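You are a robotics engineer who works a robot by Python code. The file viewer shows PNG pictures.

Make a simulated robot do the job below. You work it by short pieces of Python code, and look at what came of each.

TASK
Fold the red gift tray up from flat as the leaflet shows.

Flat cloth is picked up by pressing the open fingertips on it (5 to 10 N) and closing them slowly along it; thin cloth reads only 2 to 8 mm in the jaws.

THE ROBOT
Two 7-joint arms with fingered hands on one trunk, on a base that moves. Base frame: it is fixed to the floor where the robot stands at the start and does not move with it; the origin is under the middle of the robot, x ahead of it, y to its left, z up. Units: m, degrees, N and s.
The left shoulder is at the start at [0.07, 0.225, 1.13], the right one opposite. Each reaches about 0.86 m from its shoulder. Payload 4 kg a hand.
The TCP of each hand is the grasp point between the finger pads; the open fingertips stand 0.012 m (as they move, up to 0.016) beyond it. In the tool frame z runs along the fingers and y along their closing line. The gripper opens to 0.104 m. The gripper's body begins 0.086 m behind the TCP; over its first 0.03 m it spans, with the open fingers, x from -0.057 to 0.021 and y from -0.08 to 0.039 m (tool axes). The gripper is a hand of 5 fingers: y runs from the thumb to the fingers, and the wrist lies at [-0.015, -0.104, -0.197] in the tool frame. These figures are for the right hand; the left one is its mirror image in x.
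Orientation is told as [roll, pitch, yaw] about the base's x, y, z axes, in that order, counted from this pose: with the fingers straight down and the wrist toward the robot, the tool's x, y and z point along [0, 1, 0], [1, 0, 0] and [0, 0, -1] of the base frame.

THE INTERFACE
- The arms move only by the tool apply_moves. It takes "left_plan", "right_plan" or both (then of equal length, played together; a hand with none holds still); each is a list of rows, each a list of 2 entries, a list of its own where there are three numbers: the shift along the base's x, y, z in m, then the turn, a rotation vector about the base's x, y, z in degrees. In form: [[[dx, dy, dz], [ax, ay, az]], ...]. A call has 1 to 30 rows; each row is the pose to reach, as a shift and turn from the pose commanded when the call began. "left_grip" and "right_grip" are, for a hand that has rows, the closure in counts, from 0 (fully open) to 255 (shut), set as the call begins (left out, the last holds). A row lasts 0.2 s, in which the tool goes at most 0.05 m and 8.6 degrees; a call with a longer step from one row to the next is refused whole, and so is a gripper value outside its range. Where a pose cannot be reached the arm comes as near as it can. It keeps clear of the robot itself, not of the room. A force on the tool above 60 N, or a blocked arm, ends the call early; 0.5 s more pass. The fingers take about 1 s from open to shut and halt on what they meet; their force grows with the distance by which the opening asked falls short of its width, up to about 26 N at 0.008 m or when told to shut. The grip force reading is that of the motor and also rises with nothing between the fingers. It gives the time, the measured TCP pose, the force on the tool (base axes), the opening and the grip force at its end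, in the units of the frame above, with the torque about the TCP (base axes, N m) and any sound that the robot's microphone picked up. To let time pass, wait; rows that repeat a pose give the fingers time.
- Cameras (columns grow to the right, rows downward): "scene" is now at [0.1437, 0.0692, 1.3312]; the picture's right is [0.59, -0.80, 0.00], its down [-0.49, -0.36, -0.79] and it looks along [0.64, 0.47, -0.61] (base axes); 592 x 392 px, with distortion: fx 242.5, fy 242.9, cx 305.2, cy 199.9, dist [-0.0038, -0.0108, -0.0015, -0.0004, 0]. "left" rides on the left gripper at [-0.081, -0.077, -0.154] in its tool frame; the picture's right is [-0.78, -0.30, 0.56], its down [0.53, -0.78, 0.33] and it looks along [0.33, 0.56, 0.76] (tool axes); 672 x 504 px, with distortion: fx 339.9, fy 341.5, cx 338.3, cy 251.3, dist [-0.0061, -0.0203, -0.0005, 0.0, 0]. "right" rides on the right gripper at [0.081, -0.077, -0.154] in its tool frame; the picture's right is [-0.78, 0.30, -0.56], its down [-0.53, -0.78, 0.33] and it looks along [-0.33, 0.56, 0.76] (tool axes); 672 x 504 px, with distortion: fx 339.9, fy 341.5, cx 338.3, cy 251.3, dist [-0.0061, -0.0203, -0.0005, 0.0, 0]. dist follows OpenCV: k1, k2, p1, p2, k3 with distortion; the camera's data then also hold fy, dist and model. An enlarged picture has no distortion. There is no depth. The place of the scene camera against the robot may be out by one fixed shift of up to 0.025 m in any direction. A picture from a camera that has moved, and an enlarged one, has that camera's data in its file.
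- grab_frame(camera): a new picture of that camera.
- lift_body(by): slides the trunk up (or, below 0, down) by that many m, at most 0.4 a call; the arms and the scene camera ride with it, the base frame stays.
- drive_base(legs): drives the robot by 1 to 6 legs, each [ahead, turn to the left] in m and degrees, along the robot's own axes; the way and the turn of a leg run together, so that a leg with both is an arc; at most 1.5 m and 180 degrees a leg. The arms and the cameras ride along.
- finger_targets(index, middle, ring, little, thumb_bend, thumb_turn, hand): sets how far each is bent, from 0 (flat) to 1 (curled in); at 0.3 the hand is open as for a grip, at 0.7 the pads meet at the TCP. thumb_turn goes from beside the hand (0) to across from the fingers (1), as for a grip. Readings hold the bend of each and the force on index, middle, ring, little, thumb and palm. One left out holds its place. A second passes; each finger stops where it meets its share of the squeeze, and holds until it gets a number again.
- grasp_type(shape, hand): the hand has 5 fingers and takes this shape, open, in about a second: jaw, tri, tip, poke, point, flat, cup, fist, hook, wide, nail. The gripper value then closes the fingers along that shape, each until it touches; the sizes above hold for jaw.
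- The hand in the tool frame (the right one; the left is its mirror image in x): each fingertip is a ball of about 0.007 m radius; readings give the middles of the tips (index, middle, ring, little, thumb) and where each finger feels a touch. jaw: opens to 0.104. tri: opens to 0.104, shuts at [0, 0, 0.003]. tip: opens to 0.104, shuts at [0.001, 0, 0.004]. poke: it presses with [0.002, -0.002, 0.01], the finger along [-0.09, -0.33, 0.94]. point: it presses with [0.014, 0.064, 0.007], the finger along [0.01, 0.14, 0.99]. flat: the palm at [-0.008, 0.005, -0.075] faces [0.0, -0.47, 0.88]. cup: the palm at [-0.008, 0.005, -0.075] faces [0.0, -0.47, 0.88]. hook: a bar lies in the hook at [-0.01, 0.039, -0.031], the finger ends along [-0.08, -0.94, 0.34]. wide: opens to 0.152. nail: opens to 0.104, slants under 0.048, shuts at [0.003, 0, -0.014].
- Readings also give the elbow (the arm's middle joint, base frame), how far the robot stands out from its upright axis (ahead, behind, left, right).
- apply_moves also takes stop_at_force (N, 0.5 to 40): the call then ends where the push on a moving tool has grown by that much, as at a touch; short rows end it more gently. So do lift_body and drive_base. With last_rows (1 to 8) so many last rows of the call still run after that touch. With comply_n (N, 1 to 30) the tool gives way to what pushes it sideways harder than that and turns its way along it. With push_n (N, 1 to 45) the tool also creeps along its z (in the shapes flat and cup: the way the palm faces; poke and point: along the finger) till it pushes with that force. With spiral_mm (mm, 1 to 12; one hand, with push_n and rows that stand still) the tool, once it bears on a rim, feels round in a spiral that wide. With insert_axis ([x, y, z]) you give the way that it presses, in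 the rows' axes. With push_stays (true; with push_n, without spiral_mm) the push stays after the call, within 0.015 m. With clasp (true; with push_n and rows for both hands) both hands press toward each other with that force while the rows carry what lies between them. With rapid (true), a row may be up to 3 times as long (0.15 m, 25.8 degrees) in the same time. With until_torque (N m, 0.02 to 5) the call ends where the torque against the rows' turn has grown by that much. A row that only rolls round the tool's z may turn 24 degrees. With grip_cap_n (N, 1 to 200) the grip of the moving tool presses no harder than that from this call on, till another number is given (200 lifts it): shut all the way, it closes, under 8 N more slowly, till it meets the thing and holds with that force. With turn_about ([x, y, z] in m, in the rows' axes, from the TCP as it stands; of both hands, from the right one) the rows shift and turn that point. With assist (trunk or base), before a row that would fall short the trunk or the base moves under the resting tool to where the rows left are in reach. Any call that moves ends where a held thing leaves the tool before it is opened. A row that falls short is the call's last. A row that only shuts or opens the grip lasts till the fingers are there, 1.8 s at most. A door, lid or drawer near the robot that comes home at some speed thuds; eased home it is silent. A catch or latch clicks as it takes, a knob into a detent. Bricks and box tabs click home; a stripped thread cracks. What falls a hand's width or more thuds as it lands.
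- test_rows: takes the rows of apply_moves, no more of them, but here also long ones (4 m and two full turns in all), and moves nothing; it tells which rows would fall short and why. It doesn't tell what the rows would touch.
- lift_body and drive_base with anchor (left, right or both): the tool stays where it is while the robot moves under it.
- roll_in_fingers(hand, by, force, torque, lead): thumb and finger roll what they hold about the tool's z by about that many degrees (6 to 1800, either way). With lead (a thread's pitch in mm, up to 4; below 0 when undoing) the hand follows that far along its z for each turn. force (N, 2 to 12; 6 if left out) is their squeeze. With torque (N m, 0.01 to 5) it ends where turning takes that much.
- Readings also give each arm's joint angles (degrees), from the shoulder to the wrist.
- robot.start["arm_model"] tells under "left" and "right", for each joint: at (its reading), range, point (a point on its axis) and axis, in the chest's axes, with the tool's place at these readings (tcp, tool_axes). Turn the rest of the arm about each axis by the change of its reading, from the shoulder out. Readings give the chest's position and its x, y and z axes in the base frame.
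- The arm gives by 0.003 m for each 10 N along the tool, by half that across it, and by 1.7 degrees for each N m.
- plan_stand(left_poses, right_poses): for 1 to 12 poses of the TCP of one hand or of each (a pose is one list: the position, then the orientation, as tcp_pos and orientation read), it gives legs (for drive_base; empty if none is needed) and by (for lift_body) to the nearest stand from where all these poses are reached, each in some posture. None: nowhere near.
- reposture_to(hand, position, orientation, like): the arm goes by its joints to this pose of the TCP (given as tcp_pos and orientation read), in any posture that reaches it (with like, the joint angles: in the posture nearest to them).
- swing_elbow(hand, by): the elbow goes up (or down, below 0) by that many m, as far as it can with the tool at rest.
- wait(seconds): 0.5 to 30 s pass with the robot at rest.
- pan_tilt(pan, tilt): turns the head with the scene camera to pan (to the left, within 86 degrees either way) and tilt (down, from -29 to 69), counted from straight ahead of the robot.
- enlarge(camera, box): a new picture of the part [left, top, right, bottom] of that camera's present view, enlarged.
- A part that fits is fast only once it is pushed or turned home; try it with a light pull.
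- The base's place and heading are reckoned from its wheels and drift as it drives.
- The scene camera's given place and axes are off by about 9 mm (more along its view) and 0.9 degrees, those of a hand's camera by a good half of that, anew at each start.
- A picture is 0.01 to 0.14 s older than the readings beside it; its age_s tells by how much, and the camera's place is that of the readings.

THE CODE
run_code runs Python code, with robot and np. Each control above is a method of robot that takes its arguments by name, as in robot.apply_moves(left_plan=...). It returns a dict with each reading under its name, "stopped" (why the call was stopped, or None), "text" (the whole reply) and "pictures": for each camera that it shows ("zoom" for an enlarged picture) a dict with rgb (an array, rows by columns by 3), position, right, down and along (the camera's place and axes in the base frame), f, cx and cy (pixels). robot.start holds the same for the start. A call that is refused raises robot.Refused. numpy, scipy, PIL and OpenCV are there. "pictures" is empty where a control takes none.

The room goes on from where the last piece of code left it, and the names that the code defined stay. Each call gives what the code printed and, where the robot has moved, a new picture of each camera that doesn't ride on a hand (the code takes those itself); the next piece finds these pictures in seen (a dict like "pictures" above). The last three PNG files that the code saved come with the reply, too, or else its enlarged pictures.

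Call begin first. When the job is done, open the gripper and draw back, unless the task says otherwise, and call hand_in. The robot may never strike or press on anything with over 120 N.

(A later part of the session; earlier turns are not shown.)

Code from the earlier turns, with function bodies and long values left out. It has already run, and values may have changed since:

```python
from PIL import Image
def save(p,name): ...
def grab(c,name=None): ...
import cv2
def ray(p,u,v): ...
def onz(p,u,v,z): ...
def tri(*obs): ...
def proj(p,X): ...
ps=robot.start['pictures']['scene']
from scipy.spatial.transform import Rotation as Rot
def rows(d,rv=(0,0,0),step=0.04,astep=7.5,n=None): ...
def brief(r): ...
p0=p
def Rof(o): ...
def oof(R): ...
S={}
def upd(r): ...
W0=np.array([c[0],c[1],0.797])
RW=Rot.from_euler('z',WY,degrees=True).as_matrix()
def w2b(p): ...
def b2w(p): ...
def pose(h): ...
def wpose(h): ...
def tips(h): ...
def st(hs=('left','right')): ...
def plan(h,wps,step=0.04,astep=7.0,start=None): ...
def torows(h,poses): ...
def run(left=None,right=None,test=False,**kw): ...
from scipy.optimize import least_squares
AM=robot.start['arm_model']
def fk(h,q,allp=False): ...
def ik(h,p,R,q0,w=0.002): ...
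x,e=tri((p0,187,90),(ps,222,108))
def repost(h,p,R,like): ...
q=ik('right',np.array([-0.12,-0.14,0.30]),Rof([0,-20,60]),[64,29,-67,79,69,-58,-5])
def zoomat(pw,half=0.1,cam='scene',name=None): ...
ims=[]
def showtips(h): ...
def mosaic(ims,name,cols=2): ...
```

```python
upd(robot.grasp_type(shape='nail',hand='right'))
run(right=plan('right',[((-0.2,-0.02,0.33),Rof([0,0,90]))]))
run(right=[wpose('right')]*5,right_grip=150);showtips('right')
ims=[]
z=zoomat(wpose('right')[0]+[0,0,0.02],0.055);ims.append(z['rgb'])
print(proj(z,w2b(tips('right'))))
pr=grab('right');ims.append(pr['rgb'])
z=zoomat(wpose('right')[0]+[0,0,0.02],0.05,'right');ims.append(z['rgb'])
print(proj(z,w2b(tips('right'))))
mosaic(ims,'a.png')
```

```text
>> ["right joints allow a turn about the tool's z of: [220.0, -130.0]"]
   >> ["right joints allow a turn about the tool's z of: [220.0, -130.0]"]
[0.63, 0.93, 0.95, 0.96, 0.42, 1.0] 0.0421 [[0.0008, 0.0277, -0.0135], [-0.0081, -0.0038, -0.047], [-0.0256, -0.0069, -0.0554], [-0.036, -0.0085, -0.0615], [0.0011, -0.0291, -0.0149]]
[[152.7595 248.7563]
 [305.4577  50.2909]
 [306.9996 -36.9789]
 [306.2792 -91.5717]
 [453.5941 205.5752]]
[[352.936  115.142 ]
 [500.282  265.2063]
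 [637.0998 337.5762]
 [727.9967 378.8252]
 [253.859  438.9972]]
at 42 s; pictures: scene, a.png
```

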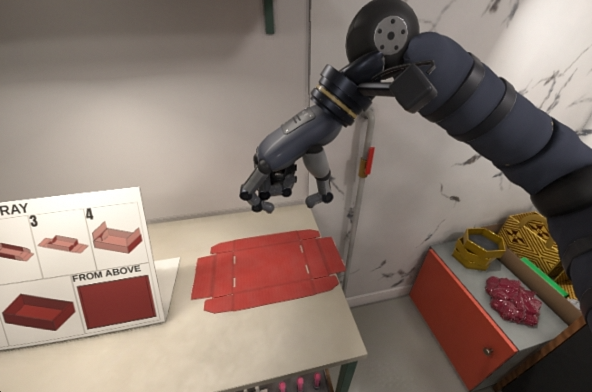

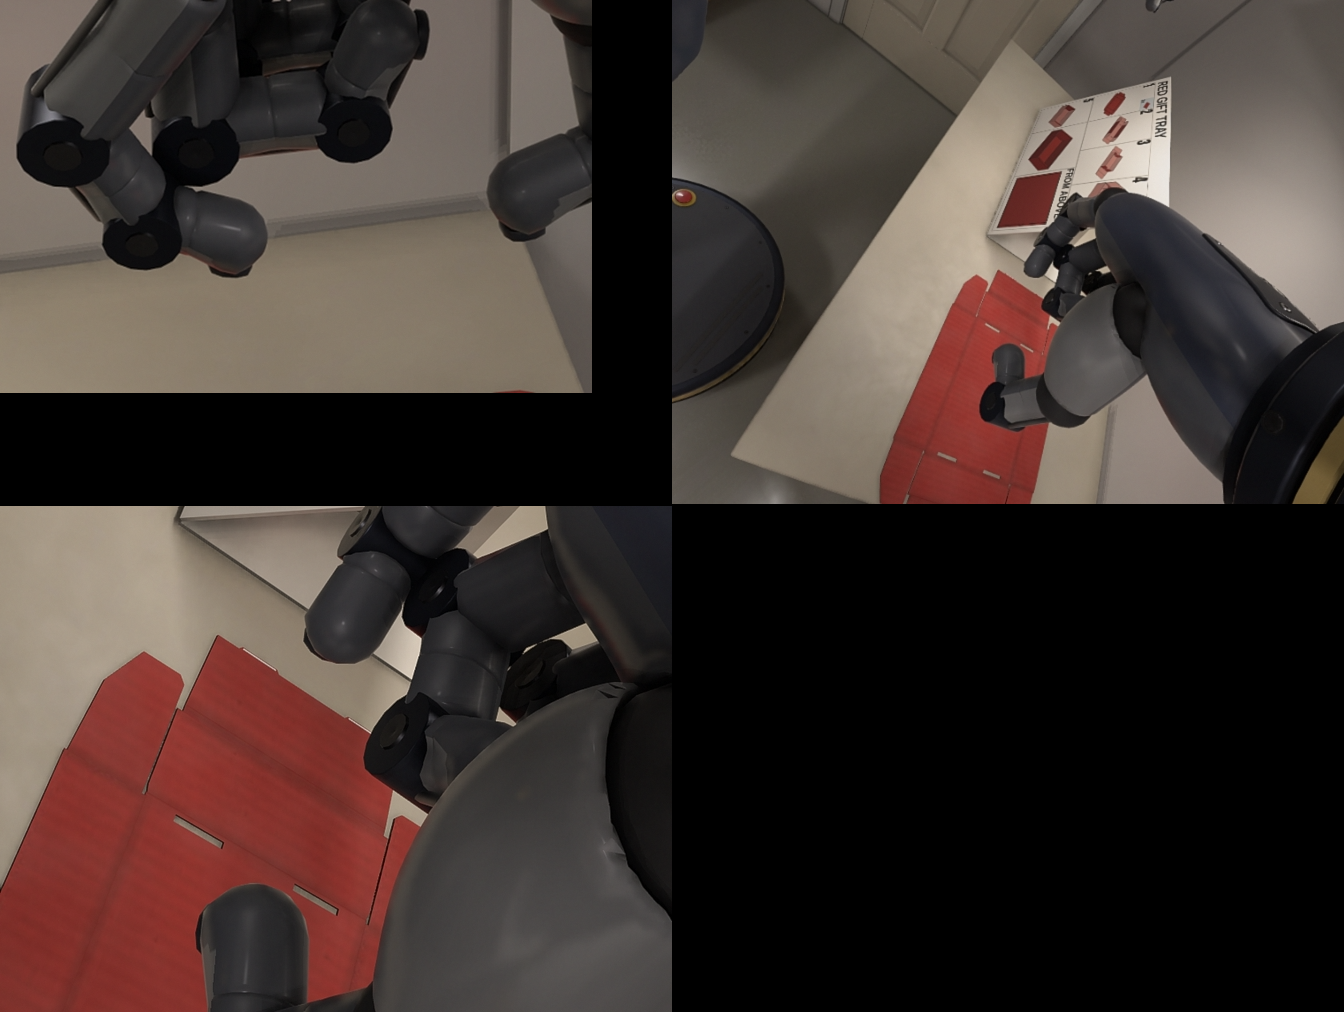

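```python
upd(robot.grasp_type(shape='point',hand='right'))
run(right=plan('right',[((-0.15,-0.18,0.25),Rof([0,0,60]))]))
q=ik('left',np.array([-0.22,0.17,0.35]),Rof([0,-20,-45]),[74,55,-47,108,103,-65,-13]);print(q)
repost('left',(-0.22,0.17,0.35),Rof([0,-20,-45]),q[0])
upd(robot.grasp_type(shape='point',hand='left'))
upd(robot.pan_tilt(pan=0,tilt=52));st();showtips('left');showtips('right')
```

```text
>> ["right joints allow a turn about the tool's z of: [200.0, -150.0]"]
(array([ 97.,  72., -56., 135.,  96., -65.,  29.]), 0.0, 0.0, array([-0.42  ,  0.5572,  0.3565]))
None
stopped: None clock 52.7 sound []
left tcp [-0.221   0.1691  0.3517] ori [ -0.1 -20.1 -44.7] F [-1.1 -0.1 -0.2] ff [0.0, 0.0, 0.0, 0.1, 0.1, 0.0] J [83.4, 71.3, -45.2, 137.4, 91.4, -66.1, 29.6]
   tips idx [-0.1891  0.12    0.3727] mid [-0.2332  0.1949  0.4036] th [-0.2198  0.1429  0.3884] bend [0.29, 1.0, 1.0, 1.0, 0.98, 0.87]
right tcp [-0.1484 -0.1822  0.2512] ori [-0.   0.3 60.4] F [-0.7 -0.2  0.5] ff [0.0, 0.0, 0.0, 0.0, 0.1, 0.0] J [83.0, 58.7, -63.5, 108.9, 101.4, -74.7, -12.9]
   tips idx [-0.1301 -0.1212  0.2511] mid [-0.1428 -0.1925  0.3096] th [-0.1492 -0.1464  0.2786] bend [0.29, 1.0, 1.0, 1.0, 0.98, 0.87]
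[0.29, 1.0, 1.0, 1.0, 0.98, 0.87] 0.0962 [[-0.0125, 0.0609, -0.0001], [0.0096, -0.0074, -0.058], [0.0248, -0.0087, -0.0639], [0.0364, -0.0091, -0.0671], [-0.0179, 0.0307, -0.0278]]
[0.29, 1.0, 1.0, 1.0, 0.98, 0.87] 0.0 [[0.0142, 0.0621, -0.0002], [-0.01, -0.0065, -0.0584], [-0.0246, -0.0103, -0.0629], [-0.0369, -0.0099, -0.0671], [0.0183, 0.0306, -0.0276]]
at 53 s; pictures: scene
```

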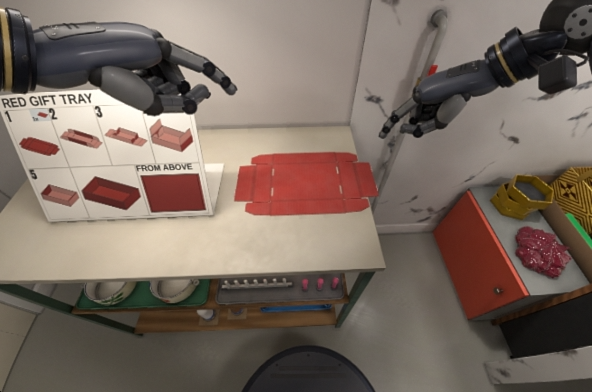

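```python
def tp(h,tip,o,f=0):
    R=Rof(o) if np.ndim(o)==1 else o
    return (np.array(tip,float)-R@np.array(S[h+'_fingertips'][f]),R)
cal=[];ims=[]
for tip in [(-0.17,-0.10,0.15),(-0.2,-0.10,0.04),(-0.2,0.08,0.04),(-0.12,0.06,0.16),(0.16,0.05,0.04),(0.18,-0.10,0.04)]:
    run(right=plan('right',[tp('right',tip,[0,0,60 if tip[0]<0.1 else 45])]))
    upd(robot.wait(seconds=0.5))
    t=tips('right')[0]
    z=zoomat(t,0.2*np.linalg.norm(t-b2w(seen['scene']['position'])))
    uv=proj(z,w2b(t))[0];cal.append((z,t,uv));print(t,uv,z['f'],z['position'])
    u0,v0=int(uv[0])-60,int(uv[1])-75
    ims.append(cv2.resize(z['rgb'][v0:v0+130,u0:u0+160],None,fx=3,fy=3,interpolation=cv2.INTER_CUBIC))
mosaic(ims,'a.png',3)
```

```text
>> ["right joints allow a turn about the tool's z of: [150.0, -180.0]"]
[-0.1705 -0.1004  0.1486] [298.1518 200.0956] 1432.2 [0.1991 0.432  1.3245]
   >> ["right joints allow a turn about the tool's z of: [150.0, -190.0]"]
[-0.1991 -0.101   0.0386] [298.4537 201.2107] 1432.2 [0.1991 0.4319 1.326 ]
   >> ["right joints allow a turn about the tool's z of: [70.0, -200.0]"]
[-0.2015  0.0843  0.0406] [299.8143 198.8138] 1440.1 [0.199  0.4318 1.3249]
   >> ["right joints allow a turn about the tool's z of: [110.0, -170.0]"]
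[-0.1206  0.0615  0.1613] [301.2987 198.858 ] 1465.4 [0.199  0.4321 1.3261]
   >> ['right hand out of reach, approached as far as the arm can: row 8 (row 8: the arm is stretched; short by 0.019 m and 1.0 degrees)', "right joints allow a turn about the tool's z of: [0.0, 0.0]"]
[0.1456 0.0473 0.0456] [301.0344 198.8719] 1436.1 [0.1992 0.4322 1.328 ]
   >> ['right hand out of reach, approached as far as the arm can: row 2 (row 2: the arm is stretched; short by 0.029 m and 0.0 degrees)', "right joints allow a turn about the tool's z of: [0.0, 0.0]"]
[0.154  0.0031 0.0454] [300.0096 198.9243] 1434.8 [0.1991 0.4322 1.3281]
at 64 s; pictures: scene, a.png
```

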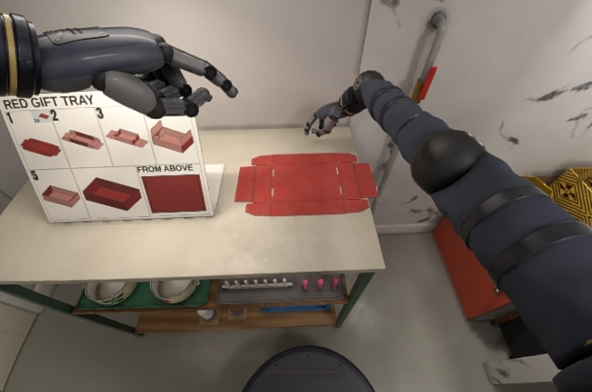

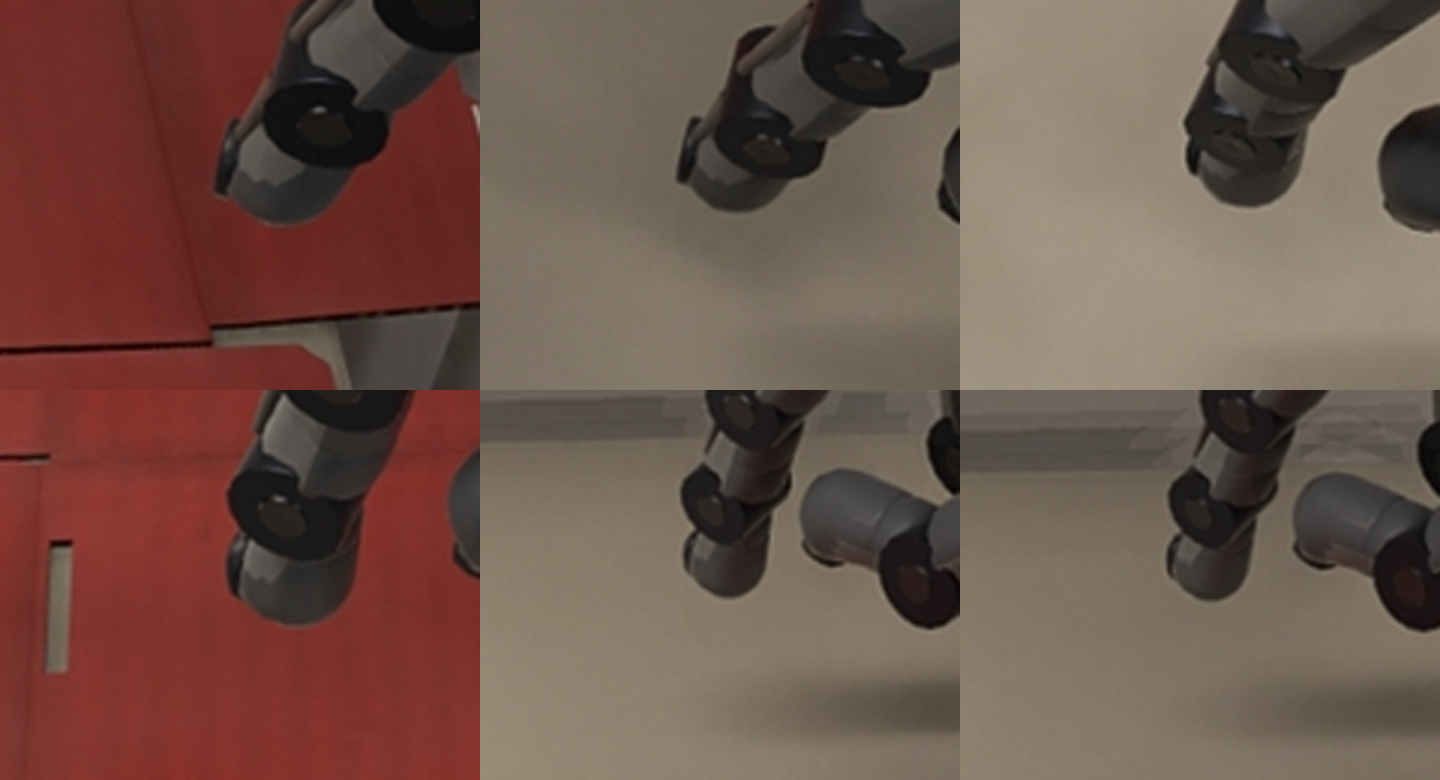

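```python
obs=[]
for (z,t,uv),(a,b) in zip(cal,[(285,168),(258,163),(290,157),(297,180),(248,170),(252,172)]):
    obs.append((z,t,np.array([int(uv[0])-60+(a+.5)/3-.5,int(uv[1])-75+(b+.5)/3-.5])))
run(right=plan('right',[tp('right',(0.0,-0.1,0.12),[0,0,50]),tp('right',(-0.12,-0.25,0.2),[0,0,50])]));st(['right'])
cal2=[];ims=[]
for tip in [(-0.2,0.08,0.30),(-0.18,0.13,0.12),(-0.2,-0.05,0.04)]:
    run(left=plan('left',[tp('left',tip,[0,0,-50])]))
    upd(robot.wait(seconds=0.5))
    t=tips('left')[0]
    z=zoomat(t,0.2*np.linalg.norm(t-b2w(seen['scene']['position'])))
    uv=proj(z,w2b(t))[0];cal2.append((z,t,uv));print(t,uv,z['f'],z['position'])
    u0,v0=int(uv[0])-40,int(uv[1])-75
    ims.append(cv2.resize(z['rgb'][v0:v0+130,u0:u0+160],None,fx=3,fy=3,interpolation=cv2.INTER_CUBIC))
mosaic(ims,'a.png',3)
```

```text
>> ["right joints allow a turn about the tool's z of: [180.0, -150.0]"]
stopped: None clock 67.1 sound []
right tcp [-0.148  -0.3071  0.2001] ori [-0.1 -0.2 50.4] F [-0.3 -0.7  0.3] ff [0.1, 0.0, 0.1, 0.0, 0.0, 0.0] J [55.9, 70.6, -40.8, 105.0, 98.5, -74.5, -24.2]
   tips idx [-0.1193 -0.2502  0.2005] mid [-0.1446 -0.3186  0.2585] th [-0.1403 -0.2726  0.2271] bend [0.29, 1.0, 1.0, 1.0, 0.98, 0.87]
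   >> ["left joints allow a turn about the tool's z of: [200.0, -180.0]"]
[-0.1959  0.0837  0.2974] [298.5866 197.8229] 1406.7 [0.199  0.432  1.3274]
   >> ["left joints allow a turn about the tool's z of: [210.0, -130.0]"]
[-0.1832  0.1283  0.1231] [298.6133 197.7971] 1440.1 [0.1991 0.4319 1.3311]
   >> ["left joints allow a turn about the tool's z of: [220.0, -110.0]"]
[-0.2032 -0.0529  0.0364] [299.1008 199.6394] 1446.6 [0.199  0.4321 1.3275]
at 73 s; pictures: scene, a.png
```

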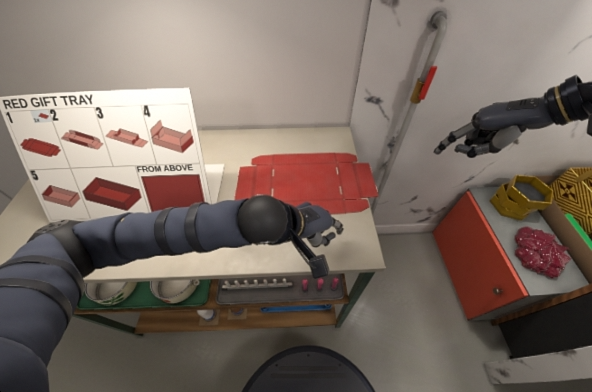

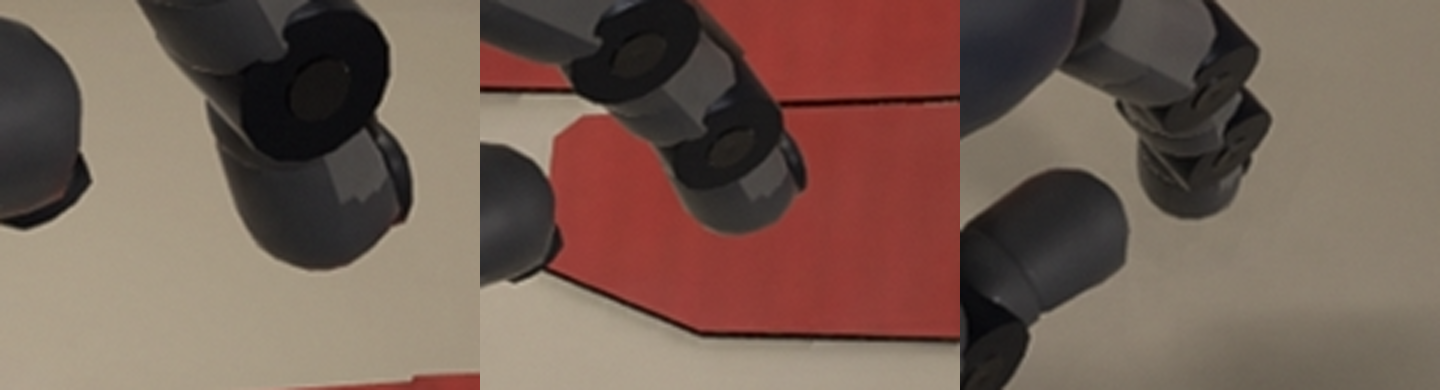

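```python
for (z,t,uv),(a,b) in zip(cal2,[(318,188),(256,177),(231,169)]):
    obs.append((z,t,np.array([int(uv[0])-40+(a+.5)/3-.5,int(uv[1])-75+(b+.5)/3-.5])))
CAL={'scene':np.zeros(6),'left':np.zeros(6),'right':np.zeros(6)}
def corr(p,x):
    C=np.stack([p['right'],p['down'],p['along']],1)
    C2=C@Rot.from_rotvec(x[3:]).as_matrix()
    q=dict(p);q['position']=np.array(p['position'])+C@x[:3];q['right'],q['down'],q['along']=C2.T
    return q
def res(x):
    return np.r_[np.concatenate([(proj(corr(z,x),w2b(t))[0]-uv)/1.5 for z,t,uv in obs]),x[:3]/0.015,x[3:]/0.015]
s=least_squares(res,np.zeros(6));print(s.x,np.round(s.fun[:-6]*1.5,1));CAL['scene']=s.x
# better move helper: keep an estimate of the commanded pose
CMD={h:wpose(h) for h in('left','right')}
def sync(h): CMD[h]=wpose(h)
def plan(h,wps,step=0.04,astep=7.0,start=None):
    p,R=start if start is not None else CMD[h]
    out=[]
    for q,Q in wps:
        q=np.array(q,float)
        rv=Rot.from_matrix(Q@R.T).as_rotvec()
        n=max(1,int(np.ceil(np.linalg.norm(q-p)/step-1e-6)),int(np.ceil(np.degrees(np.linalg.norm(rv))/astep-1e-6)))
        for i in range(1,n+1):
            out.append((p+(q-p)*i/n,Rot.from_rotvec(rv*i/n).as_matrix()@R))
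        p,R=q,Q
    return out
def torows(h,poses):
    p,R=CMD[h]
    return [[[float(x) for x in RW@(q-p)],[float(x) for x in RW@Rot.from_matrix(Q@R.T).as_rotvec(degrees=True)]] for q,Q in poses]
def run(left=None,right=None,test=False,learn=0.3,**kw):
    n=max(len(left or []),len(right or []))
    if left: left=left+[left[-1]]*(n-len(left))
    if right: right=right+[right[-1]]*(n-len(right))
    P={'left':left,'right':right}
    for i in range(0,n,30):
        a={h+'_plan':torows(h,P[h][i:i+30]) for h in P if P[h]}
        if test:
            print(robot.test_rows(**a)['text']); return
        r=upd(robot.apply_moves(**a,**kw))
        extra=[l for l in r['text'].split('\n') if not (l.startswith('left_') or l.startswith('right_') or 'joints allow a turn' in l or l.split(':')[0] in ('clock','trunk travel left (down, up)','robot x, y, heading','stands out','chest position','chest axes','head pan, tilt'))]
        if extra: print('   >>',extra)
        bad=r['stopped'] or any('out of reach' in l for l in extra)
        for h in P:
            if not P[h]: continue
            if bad or 'push_n' in kw or 'comply_n' in kw: sync(h)
            else:
                q,Q=P[h][i:i+30][-1];m,M=wpose(h)
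                if np.linalg.norm(S[h+'_wrist_force'])<2.0:
                    q=q+learn*(m-q);Q=Rot.from_rotvec(learn*Rot.from_matrix(M@Q.T).as_rotvec()).as_matrix()@Q
                CMD[h]=(q,Q)
        if bad: print('STOPPED',r['stopped']); break
    return r
def mv(h,*wps,step=0.04,astep=7.0,**kw): return run(**{h:plan(h,list(wps),step,astep)},**kw)
def rel(h,d): return (CMD[h][0]+np.array(d,float),CMD[h][1])
mv('left',tp('left',(-0.2,-0.05,0.025),[0,0,-50]));st(['left'])
mv('left',rel('left',(0,0,-0.035)),step=0.002,stop_at_force=2.5);st(['left'])
```

```text
[-0.0186 -0.0015 -0.0065 -0.0158  0.009  -0.0009] [ 1.2  2.1  3.9 -0.3  1.4  2.   2.9 -1.2  0.1  0.9 -1.9  0.5 -1.6  0.8
 -1.1 -2.4 -5.1 -2.3]
stopped: None clock 74.0 sound []
left tcp [-0.2286  0.0049  0.0232] ori [  0.1   0.1 -49.7] F [-0.7 -0.6 -0.6] ff [0.1, 0.1, 0.0, 0.1, 0.1, 0.0] J [53.3, 32.2, -78.9, 123.8, 35.0, -70.2, 41.7]
   tips idx [-0.1988 -0.0497  0.0232] mid [-0.2261  0.0166  0.0812] th [-0.2212 -0.0292  0.0506] bend [0.29, 1.0, 1.0, 1.0, 0.98, 0.87]
   >> ["stopped in row 11 (left hand): the force on the tool changed by as much as was asked; the commanded pose now lies on the row's line, as far along as the tool got"]
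STOPPED stopped in row 11 (left hand): the force on the tool changed by as much as was asked; the commanded pose now lies on the row's line, as far along as the tool got
stopped: stopped in row 11 (left hand): the force on the tool changed by as much as was asked; the commanded pose now lies on the row's line, as far along as the tool got clock 76.7 sound []
left tcp [-0.2269  0.0054  0.0094] ori [  0.1  -0.1 -49.6] F [0.6 0.8 1.5] ff [1.1, 0.1, 0.0, 0.0, 0.0, 0.0] J [51.6, 32.3, -79.7, 122.3, 33.0, -68.1, 41.2]
   tips idx [-0.1964 -0.0523  0.0099] mid [-0.2245  0.0173  0.0674] th [-0.2195 -0.0285  0.0369] bend [0.28, 1.0, 1.0, 1.0, 0.98, 0.87]
at 77 s; pictures: scene
```

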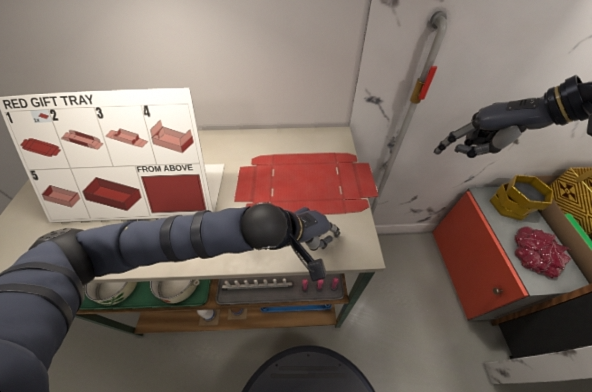

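```python
for i in range(3):
    run(left=[rel('left',(0,0,-0.0015))]*3);st(['left'])
mv('left',rel('left',(0,0,0.05)),step=0.02)
mv('left',tp('left',(-0.2,0.16,0.16),[0,0,-50]))
W0[2]=0.800
for h in CMD: CMD[h]=(CMD[h][0]-[0,0,0.003],CMD[h][1])
def zs(pw,half=0.1,cam='scene',name=None):
    p=corr(grab(cam),CAL[cam])
    uv=proj(p,w2b(pw))[0];d=(w2b(pw)-p['position'])@p['along'];hw=half*p['f']/d
    H,Wd=p['rgb'].shape[:2];hh=hw*H/Wd
    u=np.clip(uv[0],hw,Wd-hw);v=np.clip(uv[1],hh,H-hh)
    z=corr(robot.enlarge(camera=cam,box=[int(u-hw),int(v-hh),int(u+hw),int(v+hh)])['pictures']['zoom'],CAL[cam])
    if name: save(z,name)
    return z
def onw(p,u,v,z=0.0): return b2w(onz(p,u,v,W0[2]+z))
z1=zs((0,0,0),0.24)
```

```text
stopped: None clock 77.5 sound []
left tcp [-0.2261  0.0049  0.0084] ori [  0.2  -0.3 -49.6] F [0.7 0.9 2.1] ff [2.5, 0.0, 0.0, 0.0, 0.0, 0.1] J [51.4, 32.4, -79.7, 122.2, 32.7, -67.9, 41.2]
   tips idx [-0.1956 -0.0528  0.0091] mid [-0.2239  0.0168  0.0664] th [-0.2188 -0.029   0.036 ] bend [0.28, 1.0, 1.0, 1.0, 0.98, 0.87]
stopped: None clock 78.2 sound []
left tcp [-0.2267  0.0044  0.0061] ori [  0.2  -0.4 -49.6] F [0.  0.5 3.3] ff [3.9, 0.1, 0.0, 0.0, 0.0, 0.1] J [51.3, 32.4, -79.7, 122.1, 32.6, -67.7, 41.2]
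   tips idx [-0.197  -0.0523  0.0082] mid [-0.2246  0.0164  0.0641] th [-0.2194 -0.0294  0.0338] bend [0.29, 1.0, 1.0, 1.0, 0.98, 0.87]
stopped: None clock 79.0 sound []
left tcp [-0.2265  0.0047  0.0058] ori [  0.   -0.7 -49.5] F [-0.8  0.2  4.9] ff [5.4, 0.0, 0.0, 0.0, 0.0, 0.0] J [51.1, 32.6, -79.7, 122.2, 32.4, -67.3, 41.1]
   tips idx [-0.1965 -0.0523  0.0068] mid [-0.2244  0.0171  0.0637] th [-0.2192 -0.029   0.0337] bend [0.29, 1.0, 1.0, 1.0, 0.98, 0.87]
at 82 s; pictures: scene, 117_zoom.png
```

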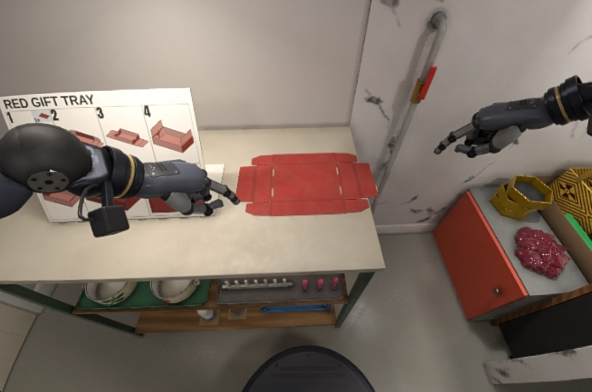

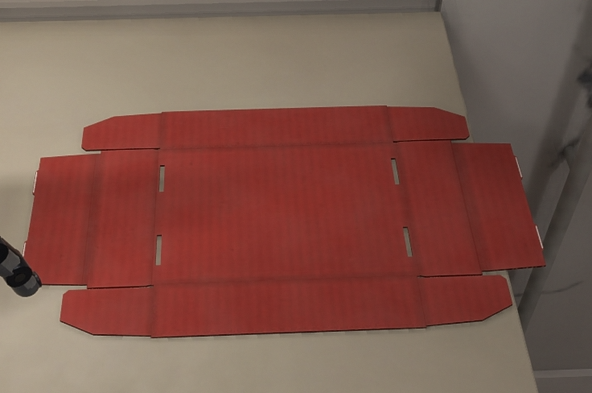

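```python
pts=dict(floorFL=(159,149),floorFR=(393,141),floorNL=(153,285),floorNR=(419,277),wallFL=(162,112),wallFR=(386,106),wallNL=(151,336),wallNR=(426,326),
 endFL=(101,153),endNL=(87,287),flapFL=(41,157),endFR=(451,143),endNR=(482,274),flapFR=(510,143),flapNR=(545,266),
 earFL=(83,148),earNLtip=(60,320),earNLtop=(93,334),earNRtip=(512,303),earNRtop=(482,319),s1=(162,165),s2=(161,191),s3=(159,235),s4=(158,265),s5=(394,159),s6=(397,184),s7=(406,227),s8=(409,256))
P={k:onw(z1,*v,0.003) for k,v in pts.items()}
cc=(P['floorFL']+P['floorFR']+P['floorNL']+P['floorNR'])/4
ey=(P['floorFL']+P['floorNL']-P['floorFR']-P['floorNR']);ey/=np.linalg.norm(ey);ex=np.cross(ey,[0,0,1])
print(cc,np.degrees(np.arctan2(ex[1],ex[0])))
for k,v in P.items(): print(k,np.round([(v-cc)@ex,(v-cc)@ey],4))
pS=corr(grab('scene'),CAL['scene'])
for k,uv in dict(nr=(385,267),fr=(351,126),n2=(0,279),leafNR=(213,215),leafFR=(223,165)).items(): print(k,onw(pS,*uv))
print(onw(z1,440,13),onw(z1,538,390))
```

```text
[-0.0146  0.0131  0.003 ] -0.1305616339615346
floorFL [0.0717 0.0997]
floorFR [ 0.073  -0.0993]
floorNL [-0.0717  0.0997]
floorNR [-0.073  -0.1002]
wallFL [0.1173 0.0985]
wallFR [ 0.1169 -0.0987]
wallNL [-0.1172  0.0995]
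wallNR [-0.1174 -0.0987]
endFL [0.0689 0.1482]
endNL [-0.0714  0.1487]
flapFL [0.0663 0.1979]
endFR [ 0.0685 -0.1484]
endNR [-0.0722 -0.1483]
flapFR [ 0.0664 -0.1989]
flapNR [-0.0667 -0.1979]
earFL [0.0755 0.1638]
earNLtip [-0.1004  0.1658]
earNLtop [-0.1136  0.1411]
earNRtip [-0.0999 -0.1654]
earNRtop [-0.1132 -0.1405]
s1 [0.0528 0.0966]
s2 [0.0234 0.0966]
s3 [-0.0231  0.0968]
s4 [-0.0528  0.0966]
s5 [ 0.0516 -0.0973]
s6 [ 0.023  -0.0961]
s7 [-0.0233 -0.0971]
s8 [-0.0525 -0.0954]
nr [-0.2823 -0.1538  0.    ]
fr [ 0.2436 -0.163   0.    ]
n2 [-0.2755  0.722   0.    ]
leafNR [-0.1198  0.2638  0.    ]
leafFR [0.0652 0.2654 0.    ]
[ 0.2367 -0.1566  0.    ] [-0.187  -0.1555  0.    ]
at 82 s; pictures: none, as the robot has not moved
```

```python
B=np.array([-0.0146,0.0131,0.0])
OL=[0,0,-50];OR=[0,0,50]
run(left=plan('left',[tp('left',B+[-0.04,0.055,0.06],OL),tp('left',B+[-0.03,0.055,0.022],OL)]),right=plan('right',[tp('right',B+[-0.03,-0.055,0.06],OR),tp('right',B+[-0.03,-0.055,0.022],OR)]));st()
mv('left',rel('left',(0,0,-0.02)),step=0.002,stop_at_force=2.5);st(['left'])
mv('right',rel('right',(0,0,-0.02)),step=0.002,stop_at_force=2.5);st(['right'])
```

```text
stopped: None clock 84.5 sound []
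left tcp [-0.0735  0.1268  0.0199] ori [ -0.    0.2 -50. ] F [-0.1 -0.9  0.4] ff [0.0, 0.0, 0.0, 0.1, 0.0, 0.1] J [57.5, 43.8, -69.9, 99.7, 63.6, -53.6, 5.5]
   tips idx [-0.0433  0.0708  0.0198] mid [-0.0708  0.1385  0.0779] th [-0.0662  0.0928  0.0473] bend [0.29, 1.0, 1.0, 1.0, 0.98, 0.87]
right tcp [-0.0731 -0.0976  0.0204] ori [ 0.1  0.  50.4] F [-1.1 -0.5 -0.1] ff [0.0, 0.0, 0.0, 0.0, 0.0, 0.0] J [51.4, 37.1, -58.9, 94.6, 64.5, -60.2, -6.7]
   tips idx [-0.0445 -0.0407  0.0206] mid [-0.0695 -0.109   0.0788] th [-0.0653 -0.063   0.0473] bend [0.29, 1.0, 1.0, 1.0, 0.98, 0.87]
   >> ["stopped in row 10 (left hand): the force on the tool changed by as much as was asked; the commanded pose now lies on the row's line, as far along as the tool got"]
STOPPED stopped in row 10 (left hand): the force on the tool changed by as much as was asked; the commanded pose now lies on the row's line, as far along as the tool got
stopped: stopped in row 10 (left hand): the force on the tool changed by as much as was asked; the commanded pose now lies on the row's line, as far along as the tool got clock 86.9 sound []
left tcp [-0.0756  0.1244  0.0072] ori [ -0.   -0.1 -50.1] F [ 0.4 -0.2  1.9] ff [1.6, 0.0, 0.0, 0.0, 0.0, 0.0] J [56.1, 43.4, -70.2, 99.0, 62.3, -52.2, 5.5]
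   tips idx [-0.0461  0.0668  0.0078] mid [-0.073   0.1363  0.0652] th [-0.0684  0.0904  0.0348] bend [0.28, 1.0, 1.0, 1.0, 0.98, 0.87]
   >> ["stopped in row 10 (right hand): the force on the tool changed by as much as was asked; the commanded pose now lies on the row's line, as far along as the tool got"]
STOPPED stopped in row 10 (right hand): the force on the tool changed by as much as was asked; the commanded pose now lies on the row's line, as far along as the tool got
stopped: stopped in row 10 (right hand): the force on the tool changed by as much as was asked; the commanded pose now lies on the row's line, as far along as the tool got clock 89.3 sound []
right tcp [-0.0747 -0.0994  0.0067] ori [-0.  -0.3 50.3] F [0.6 0.2 1. ] ff [1.1, 0.1, 0.0, 0.1, 0.0, 0.0] J [49.9, 37.1, -59.1, 93.9, 63.9, -58.4, -7.5]
   tips idx [-0.0444 -0.0428  0.0064] mid [-0.0713 -0.111   0.0651] th [-0.067  -0.0649  0.0338] bend [0.29, 1.0, 1.0, 1.0, 0.98, 0.87]
at 89 s; pictures: scene
```

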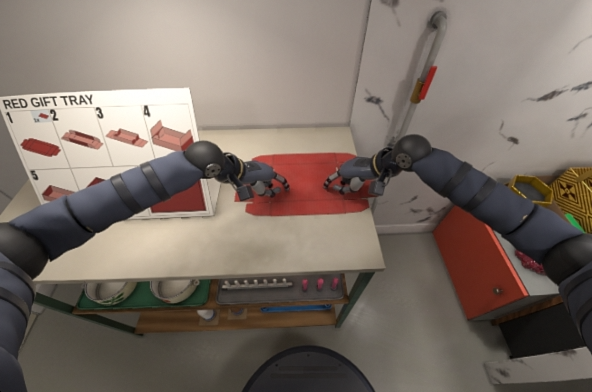

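```python
run(left=[rel('left',(0,0,-0.002))]*2,right=[rel('right',(0,0,-0.002))]*2);st()
run(left=plan('left',[rel('left',(-0.03,0,0))],0.006),right=plan('right',[rel('right',(-0.03,0,0))],0.006));st()
z=zs((-0.04,0.01,0),0.24)
```

```text
stopped: None clock 90.2 sound []
left tcp [-0.0756  0.1243  0.0071] ori [  0.   -0.5 -50. ] F [-0.   1.8  2. ] ff [2.7, 0.0, 0.0, 0.0, 0.0, 0.1] J [55.8, 43.5, -70.1, 99.1, 62.2, -51.7, 5.5]
   tips idx [-0.0473  0.0677  0.0075] mid [-0.0733  0.1365  0.065 ] th [-0.0685  0.0905  0.0349] bend [0.29, 1.0, 1.0, 1.0, 0.98, 0.87]
right tcp [-0.0734 -0.0974  0.0077] ori [-0.1 -0.5 50.2] F [-0.1 -0.2  3.7] ff [3.4, 0.2, 0.1, 0.0, 0.1, 0.1] J [49.8, 37.0, -59.0, 93.8, 63.9, -58.1, -7.7]
   tips idx [-0.0438 -0.0405  0.0085] mid [-0.0703 -0.1091  0.0661] th [-0.0657 -0.063   0.0348] bend [0.29, 1.0, 1.0, 1.0, 0.98, 0.87]
stopped: None clock 91.7 sound []
left tcp [-0.1065  0.1262  0.005 ] ori [ -0.1  -0.5 -50. ] F [ 1.3 -0.5  2.7] ff [2.8, 0.0, 0.0, 0.0, 0.1, 0.1] J [53.5, 46.5, -70.1, 105.9, 58.4, -52.1, 10.2]
   tips idx [-0.0759  0.068   0.0066] mid [-0.1041  0.1385  0.0629] th [-0.0994  0.0924  0.0328] bend [0.28, 1.0, 1.0, 1.0, 0.98, 0.87]
right tcp [-0.1022 -0.0977  0.0062] ori [ 0.  -0.6 50.1] F [ 1.3 -0.2  2.4] ff [3.9, 0.0, 0.0, 0.0, 0.1, 0.1] J [47.2, 40.2, -59.0, 100.9, 61.1, -58.2, -3.2]
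   tips idx [-0.0725 -0.0408  0.0072] mid [-0.0991 -0.1096  0.0645] th [-0.0945 -0.0634  0.0334] bend [0.28, 1.0, 1.0, 1.0, 0.98, 0.87]
at 92 s; pictures: scene, 127_zoom.png
```

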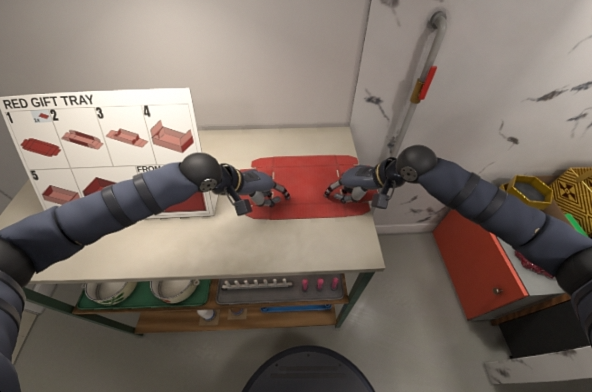

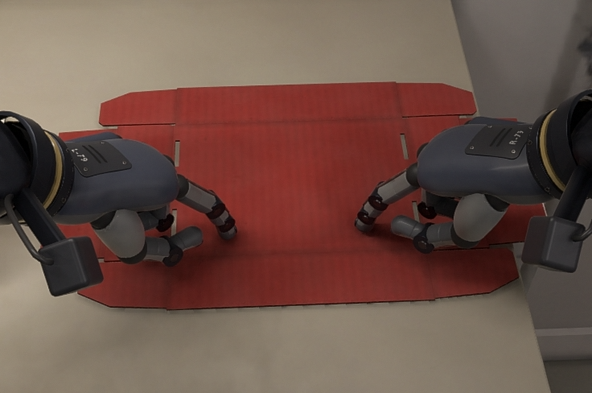

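```python
print(onw(z,168,309,0.002),onw(z,435,299,0.002),onw(z,178,88,0.002),onw(z,395,82,0.002))
run(left=plan('left',[rel('left',(-0.09,0,0))],0.008),right=plan('right',[rel('right',(-0.09,0,0))],0.008));st()
z=zs((-0.13,0.01,0),0.24)
```

```text
[-0.1427  0.1113  0.002 ] [-0.1433 -0.0865  0.002 ] [0.0931 0.1102 0.002 ] [ 0.0923 -0.0867  0.002 ]
stopped: None clock 94.5 sound []
left tcp [-0.1955  0.1262  0.007 ] ori [  0.   -0.4 -49.9] F [0.8 0.5 2.8] ff [2.1, 0.0, 0.0, 0.0, 0.1, 0.0] J [46.3, 53.6, -69.9, 124.1, 46.7, -55.1, 23.1]
   tips idx [-0.1659  0.0691  0.0073] mid [-0.1931  0.1384  0.0649] th [-0.1883  0.0924  0.0347] bend [0.29, 1.0, 1.0, 1.0, 0.98, 0.87]
right tcp [-0.1936 -0.0967  0.0059] ori [ 0.  -0.6 50.2] F [ 1.2 -0.1  2.8] ff [3.6, 0.1, 0.0, 0.0, 0.0, 0.0] J [39.0, 48.8, -58.7, 119.9, 52.6, -58.8, 8.4]
   tips idx [-0.1647 -0.0402  0.0064] mid [-0.1905 -0.1086  0.0642] th [-0.1859 -0.0624  0.0331] bend [0.29, 1.0, 1.0, 1.0, 0.98, 0.87]
at 95 s; pictures: scene, 131_zoom.png
```

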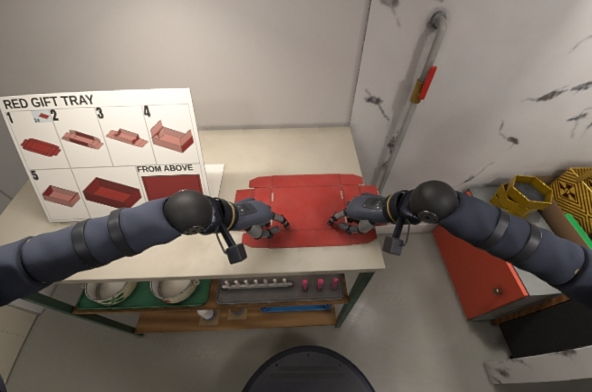

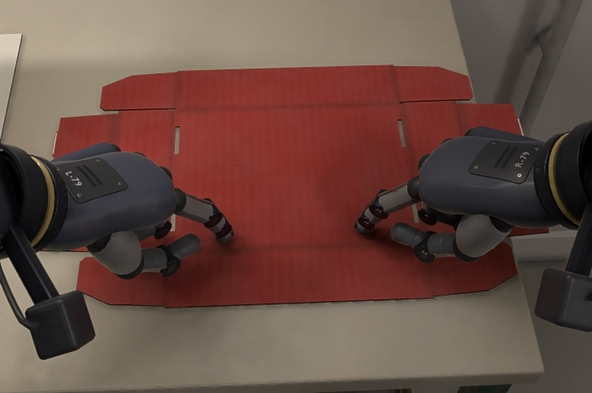

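```python
def blank(z,NL,NR,FL,FR,zz=0.002):
    P=[onw(z,*p,zz) for p in (NL,NR,FL,FR)];c=np.mean(P,0);ey=P[0]+P[2]-P[1]-P[3]
    print(np.round(P,4),c,np.degrees(np.arctan2(-ey[0],ey[1])));return c
B=blank(z,(166,307),(433,297),(179,71),(393,65))
print(onw(z,227,236,0.009),onw(z,364,228,0.009))
print(onw(z,542,372),onw(z,60,392))
```

```text
[[-0.2236  0.1126  0.002 ]
 [-0.2251 -0.0852  0.002 ]
 [ 0.0123  0.1096  0.002 ]
 [ 0.0109 -0.0876  0.002 ]] [-0.1064  0.0124  0.002 ] -0.4210307134659651
[-0.1694  0.067   0.009 ] [-0.1673 -0.0396  0.009 ]
[-0.2854 -0.1526  0.    ] [-0.2831  0.1833  0.    ]
at 95 s; pictures: none, as the robot has not moved
```

```python
run(left=plan('left',[rel('left',(0,0,0.03))],0.015),right=plan('right',[rel('right',(0,0,0.03))],0.015))
OL=[0,0,-65]
run(left=plan('left',[tp('left',B+[0,0.065,0.03],OL)]),right=plan('right',[(np.array([-0.2,-0.06,0.08]),Rof([0,0,10]))]))
mv('left',tp('left',B+[0,0.065,0.016],OL));
mv('left',rel('left',(0,0,-0.016)),step=0.002,stop_at_force=2.5)
run(left=[rel('left',(0,0,-0.004))]*2)
upd(robot.grasp_type(shape='nail',hand='right'))
run(right=[CMD['right']]*5,right_grip=150);showtips('right');st()
```

```text
>> ["stopped in row 8 (left hand): the force on the tool changed by as much as was asked; the commanded pose now lies on the row's line, as far along as the tool got"]
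STOPPED stopped in row 8 (left hand): the force on the tool changed by as much as was asked; the commanded pose now lies on the row's line, as far along as the tool got
[0.63, 0.93, 0.95, 0.96, 0.41, 1.0] 0.0435 [[0.0013, 0.0294, -0.0143], [-0.0092, -0.0046, -0.0476], [-0.0252, -0.0062, -0.0553], [-0.0367, -0.008, -0.0621], [0.0015, -0.0292, -0.0147]]
stopped: None clock 103.6 sound []
left tcp [-0.1201  0.14    0.007 ] ori [  0.1  -0.8 -64.7] F [0.1 1.1 5.2] ff [5.4, 0.0, 0.0, 0.1, 0.0, 0.0] J [54.3, 49.3, -70.2, 103.9, 74.7, -50.4, -14.0]
   tips idx [-0.106   0.0763  0.0074] mid [-0.115   0.1515  0.0649] th [-0.1219  0.1056  0.0349] bend [0.29, 1.0, 1.0, 1.0, 0.98, 0.87]
right tcp [-0.1969 -0.0601  0.0812] ori [-0.2 -0.1 10.2] F [-0.8  0.1 -0.9] ff [0.0, 0.0, 0.0, 0.0, 0.0, 0.0] J [44.2, 32.0, -58.2, 130.9, 27.0, -98.6, 57.8]
   tips idx [-0.1682 -0.0535  0.0955] mid [-0.1999 -0.0698  0.1288] th [-0.2259 -0.0637  0.0958] bend [0.63, 0.93, 0.95, 0.96, 0.41, 1.0]
at 104 s; pictures: scene
```

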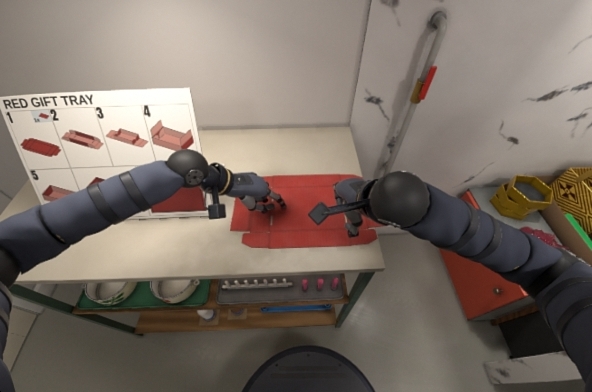

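```python
ON=[0,-5,0]
mv('right',tp('right',(-0.241,-0.04,0.022),ON,4))
mv('right',rel('right',(0,0,-0.02)),step=0.002,stop_at_force=2.0);st(['right'])
def hs(cam,pw,half=0.06):
    return zs(pw,half,cam)
ims=[grab('right')['rgb'],hs('right',(-0.225,-0.04,0),0.06)['rgb'],grab('left')['rgb'],hs('left',(-0.225,-0.04,0),0.05)['rgb']]
mosaic(ims,'a.png')
```

```text
>> ["stopped in row 10 (right hand): the force on the tool changed by as much as was asked; the commanded pose now lies on the row's line, as far along as the tool got"]
STOPPED stopped in row 10 (right hand): the force on the tool changed by as much as was asked; the commanded pose now lies on the row's line, as far along as the tool got
stopped: stopped in row 10 (right hand): the force on the tool changed by as much as was asked; the commanded pose now lies on the row's line, as far along as the tool got clock 107.1 sound []
right tcp [-0.2096 -0.0406 -0.0037] ori [-0.2 -4.7  0.2] F [0.7 0.5 1.6] ff [0.0, 0.0, 0.0, 0.0, 1.1, 0.1] J [33.4, 28.6, -68.6, 125.9, 2.8, -94.6, 69.3]
   tips idx [-0.1814 -0.0391  0.013 ] mid [-0.218  -0.0497  0.0434] th [-0.2399 -0.0391  0.0086] bend [0.62, 0.93, 0.95, 0.96, 0.41, 1.0]
at 107 s; pictures: scene, a.png
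```

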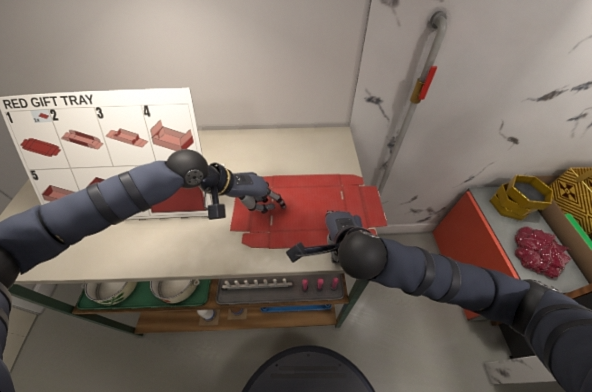

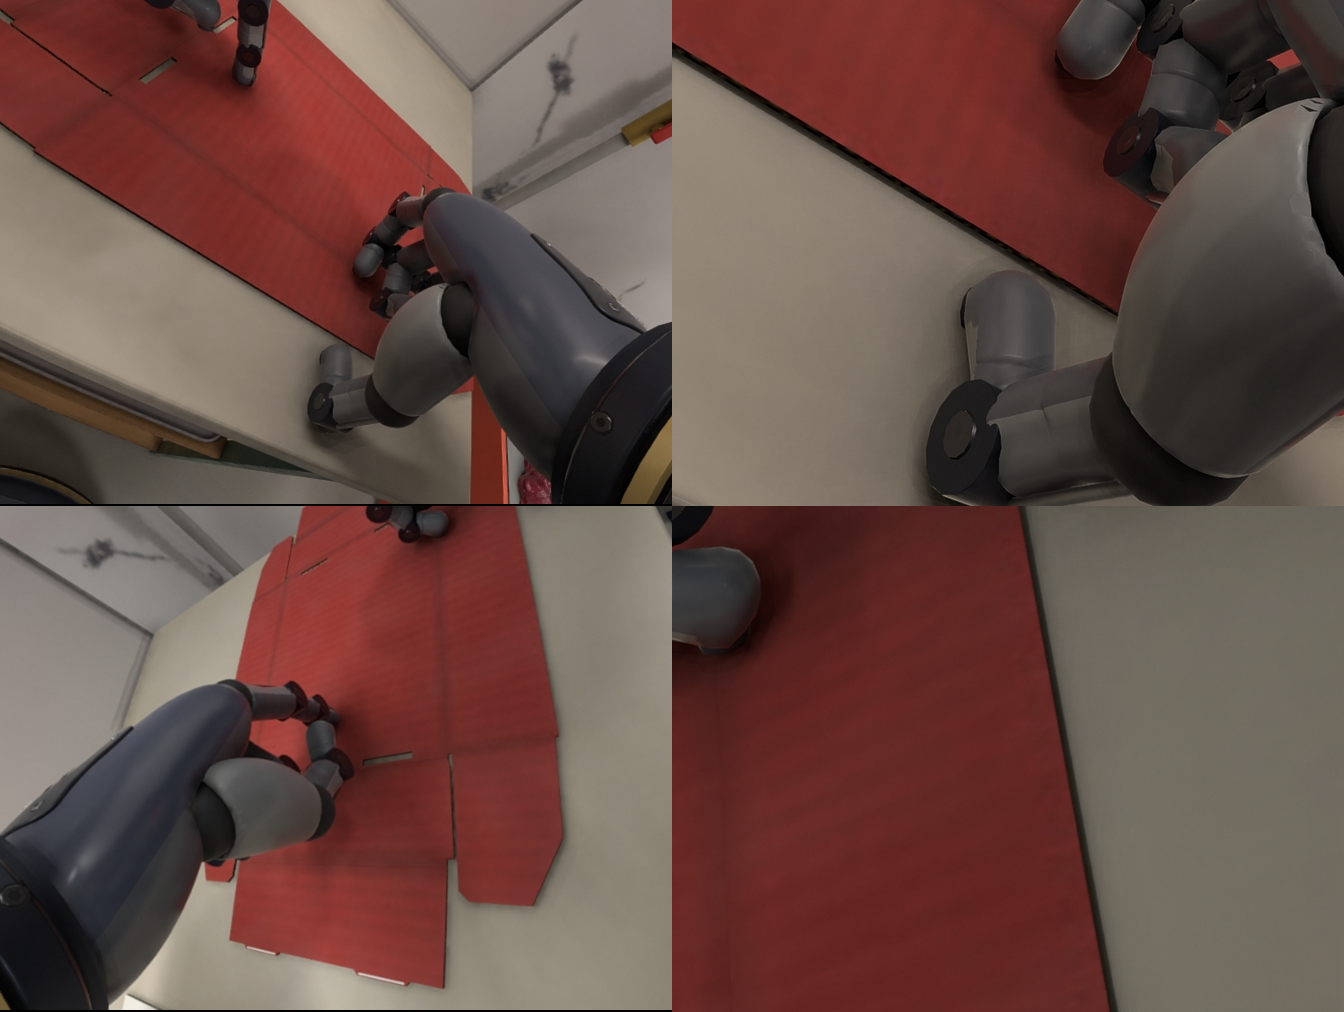

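```python
def fs(h): 
    return np.round(np.array(S[h+'_wrist_force'])@RW,1)
for i in range(4):
    run(right=plan('right',[rel('right',(0.004,0,0))],0.002),learn=0)
    print(tips('right')[4],fs('right'),S['right_finger forces'],fs('left'))
ims=[hs('right',(-0.225,-0.04,0),0.06)['rgb'],grab('left')['rgb']]
mosaic(ims,'a.png')
```

```text
[-0.2379 -0.0387  0.0082] [-1.1  0.2  2.8] [0.0, 0.0, 0.1, 0.0, 2.7, 0.0] [0.3 1.2 2.4]
[-0.231  -0.0388  0.0079] [ 0.8 -0.6  0.8] [0.1, 0.0, 0.0, 0.0, 0.2, 0.0] [-0.1 -1.  -0.2]
[-0.2297 -0.0404  0.0082] [0.  0.4 0.8] [0.0, 0.1, 0.0, 0.0, 0.1, 0.0] [-0.1  2.2  1.6]
[-0.2247 -0.0404  0.008 ] [-0.2  0.4  0.3] [0.0, 0.0, 0.1, 0.1, 0.3, 0.0] [ 0.1 -0.4  1.7]
at 111 s; pictures: scene, a.png
```

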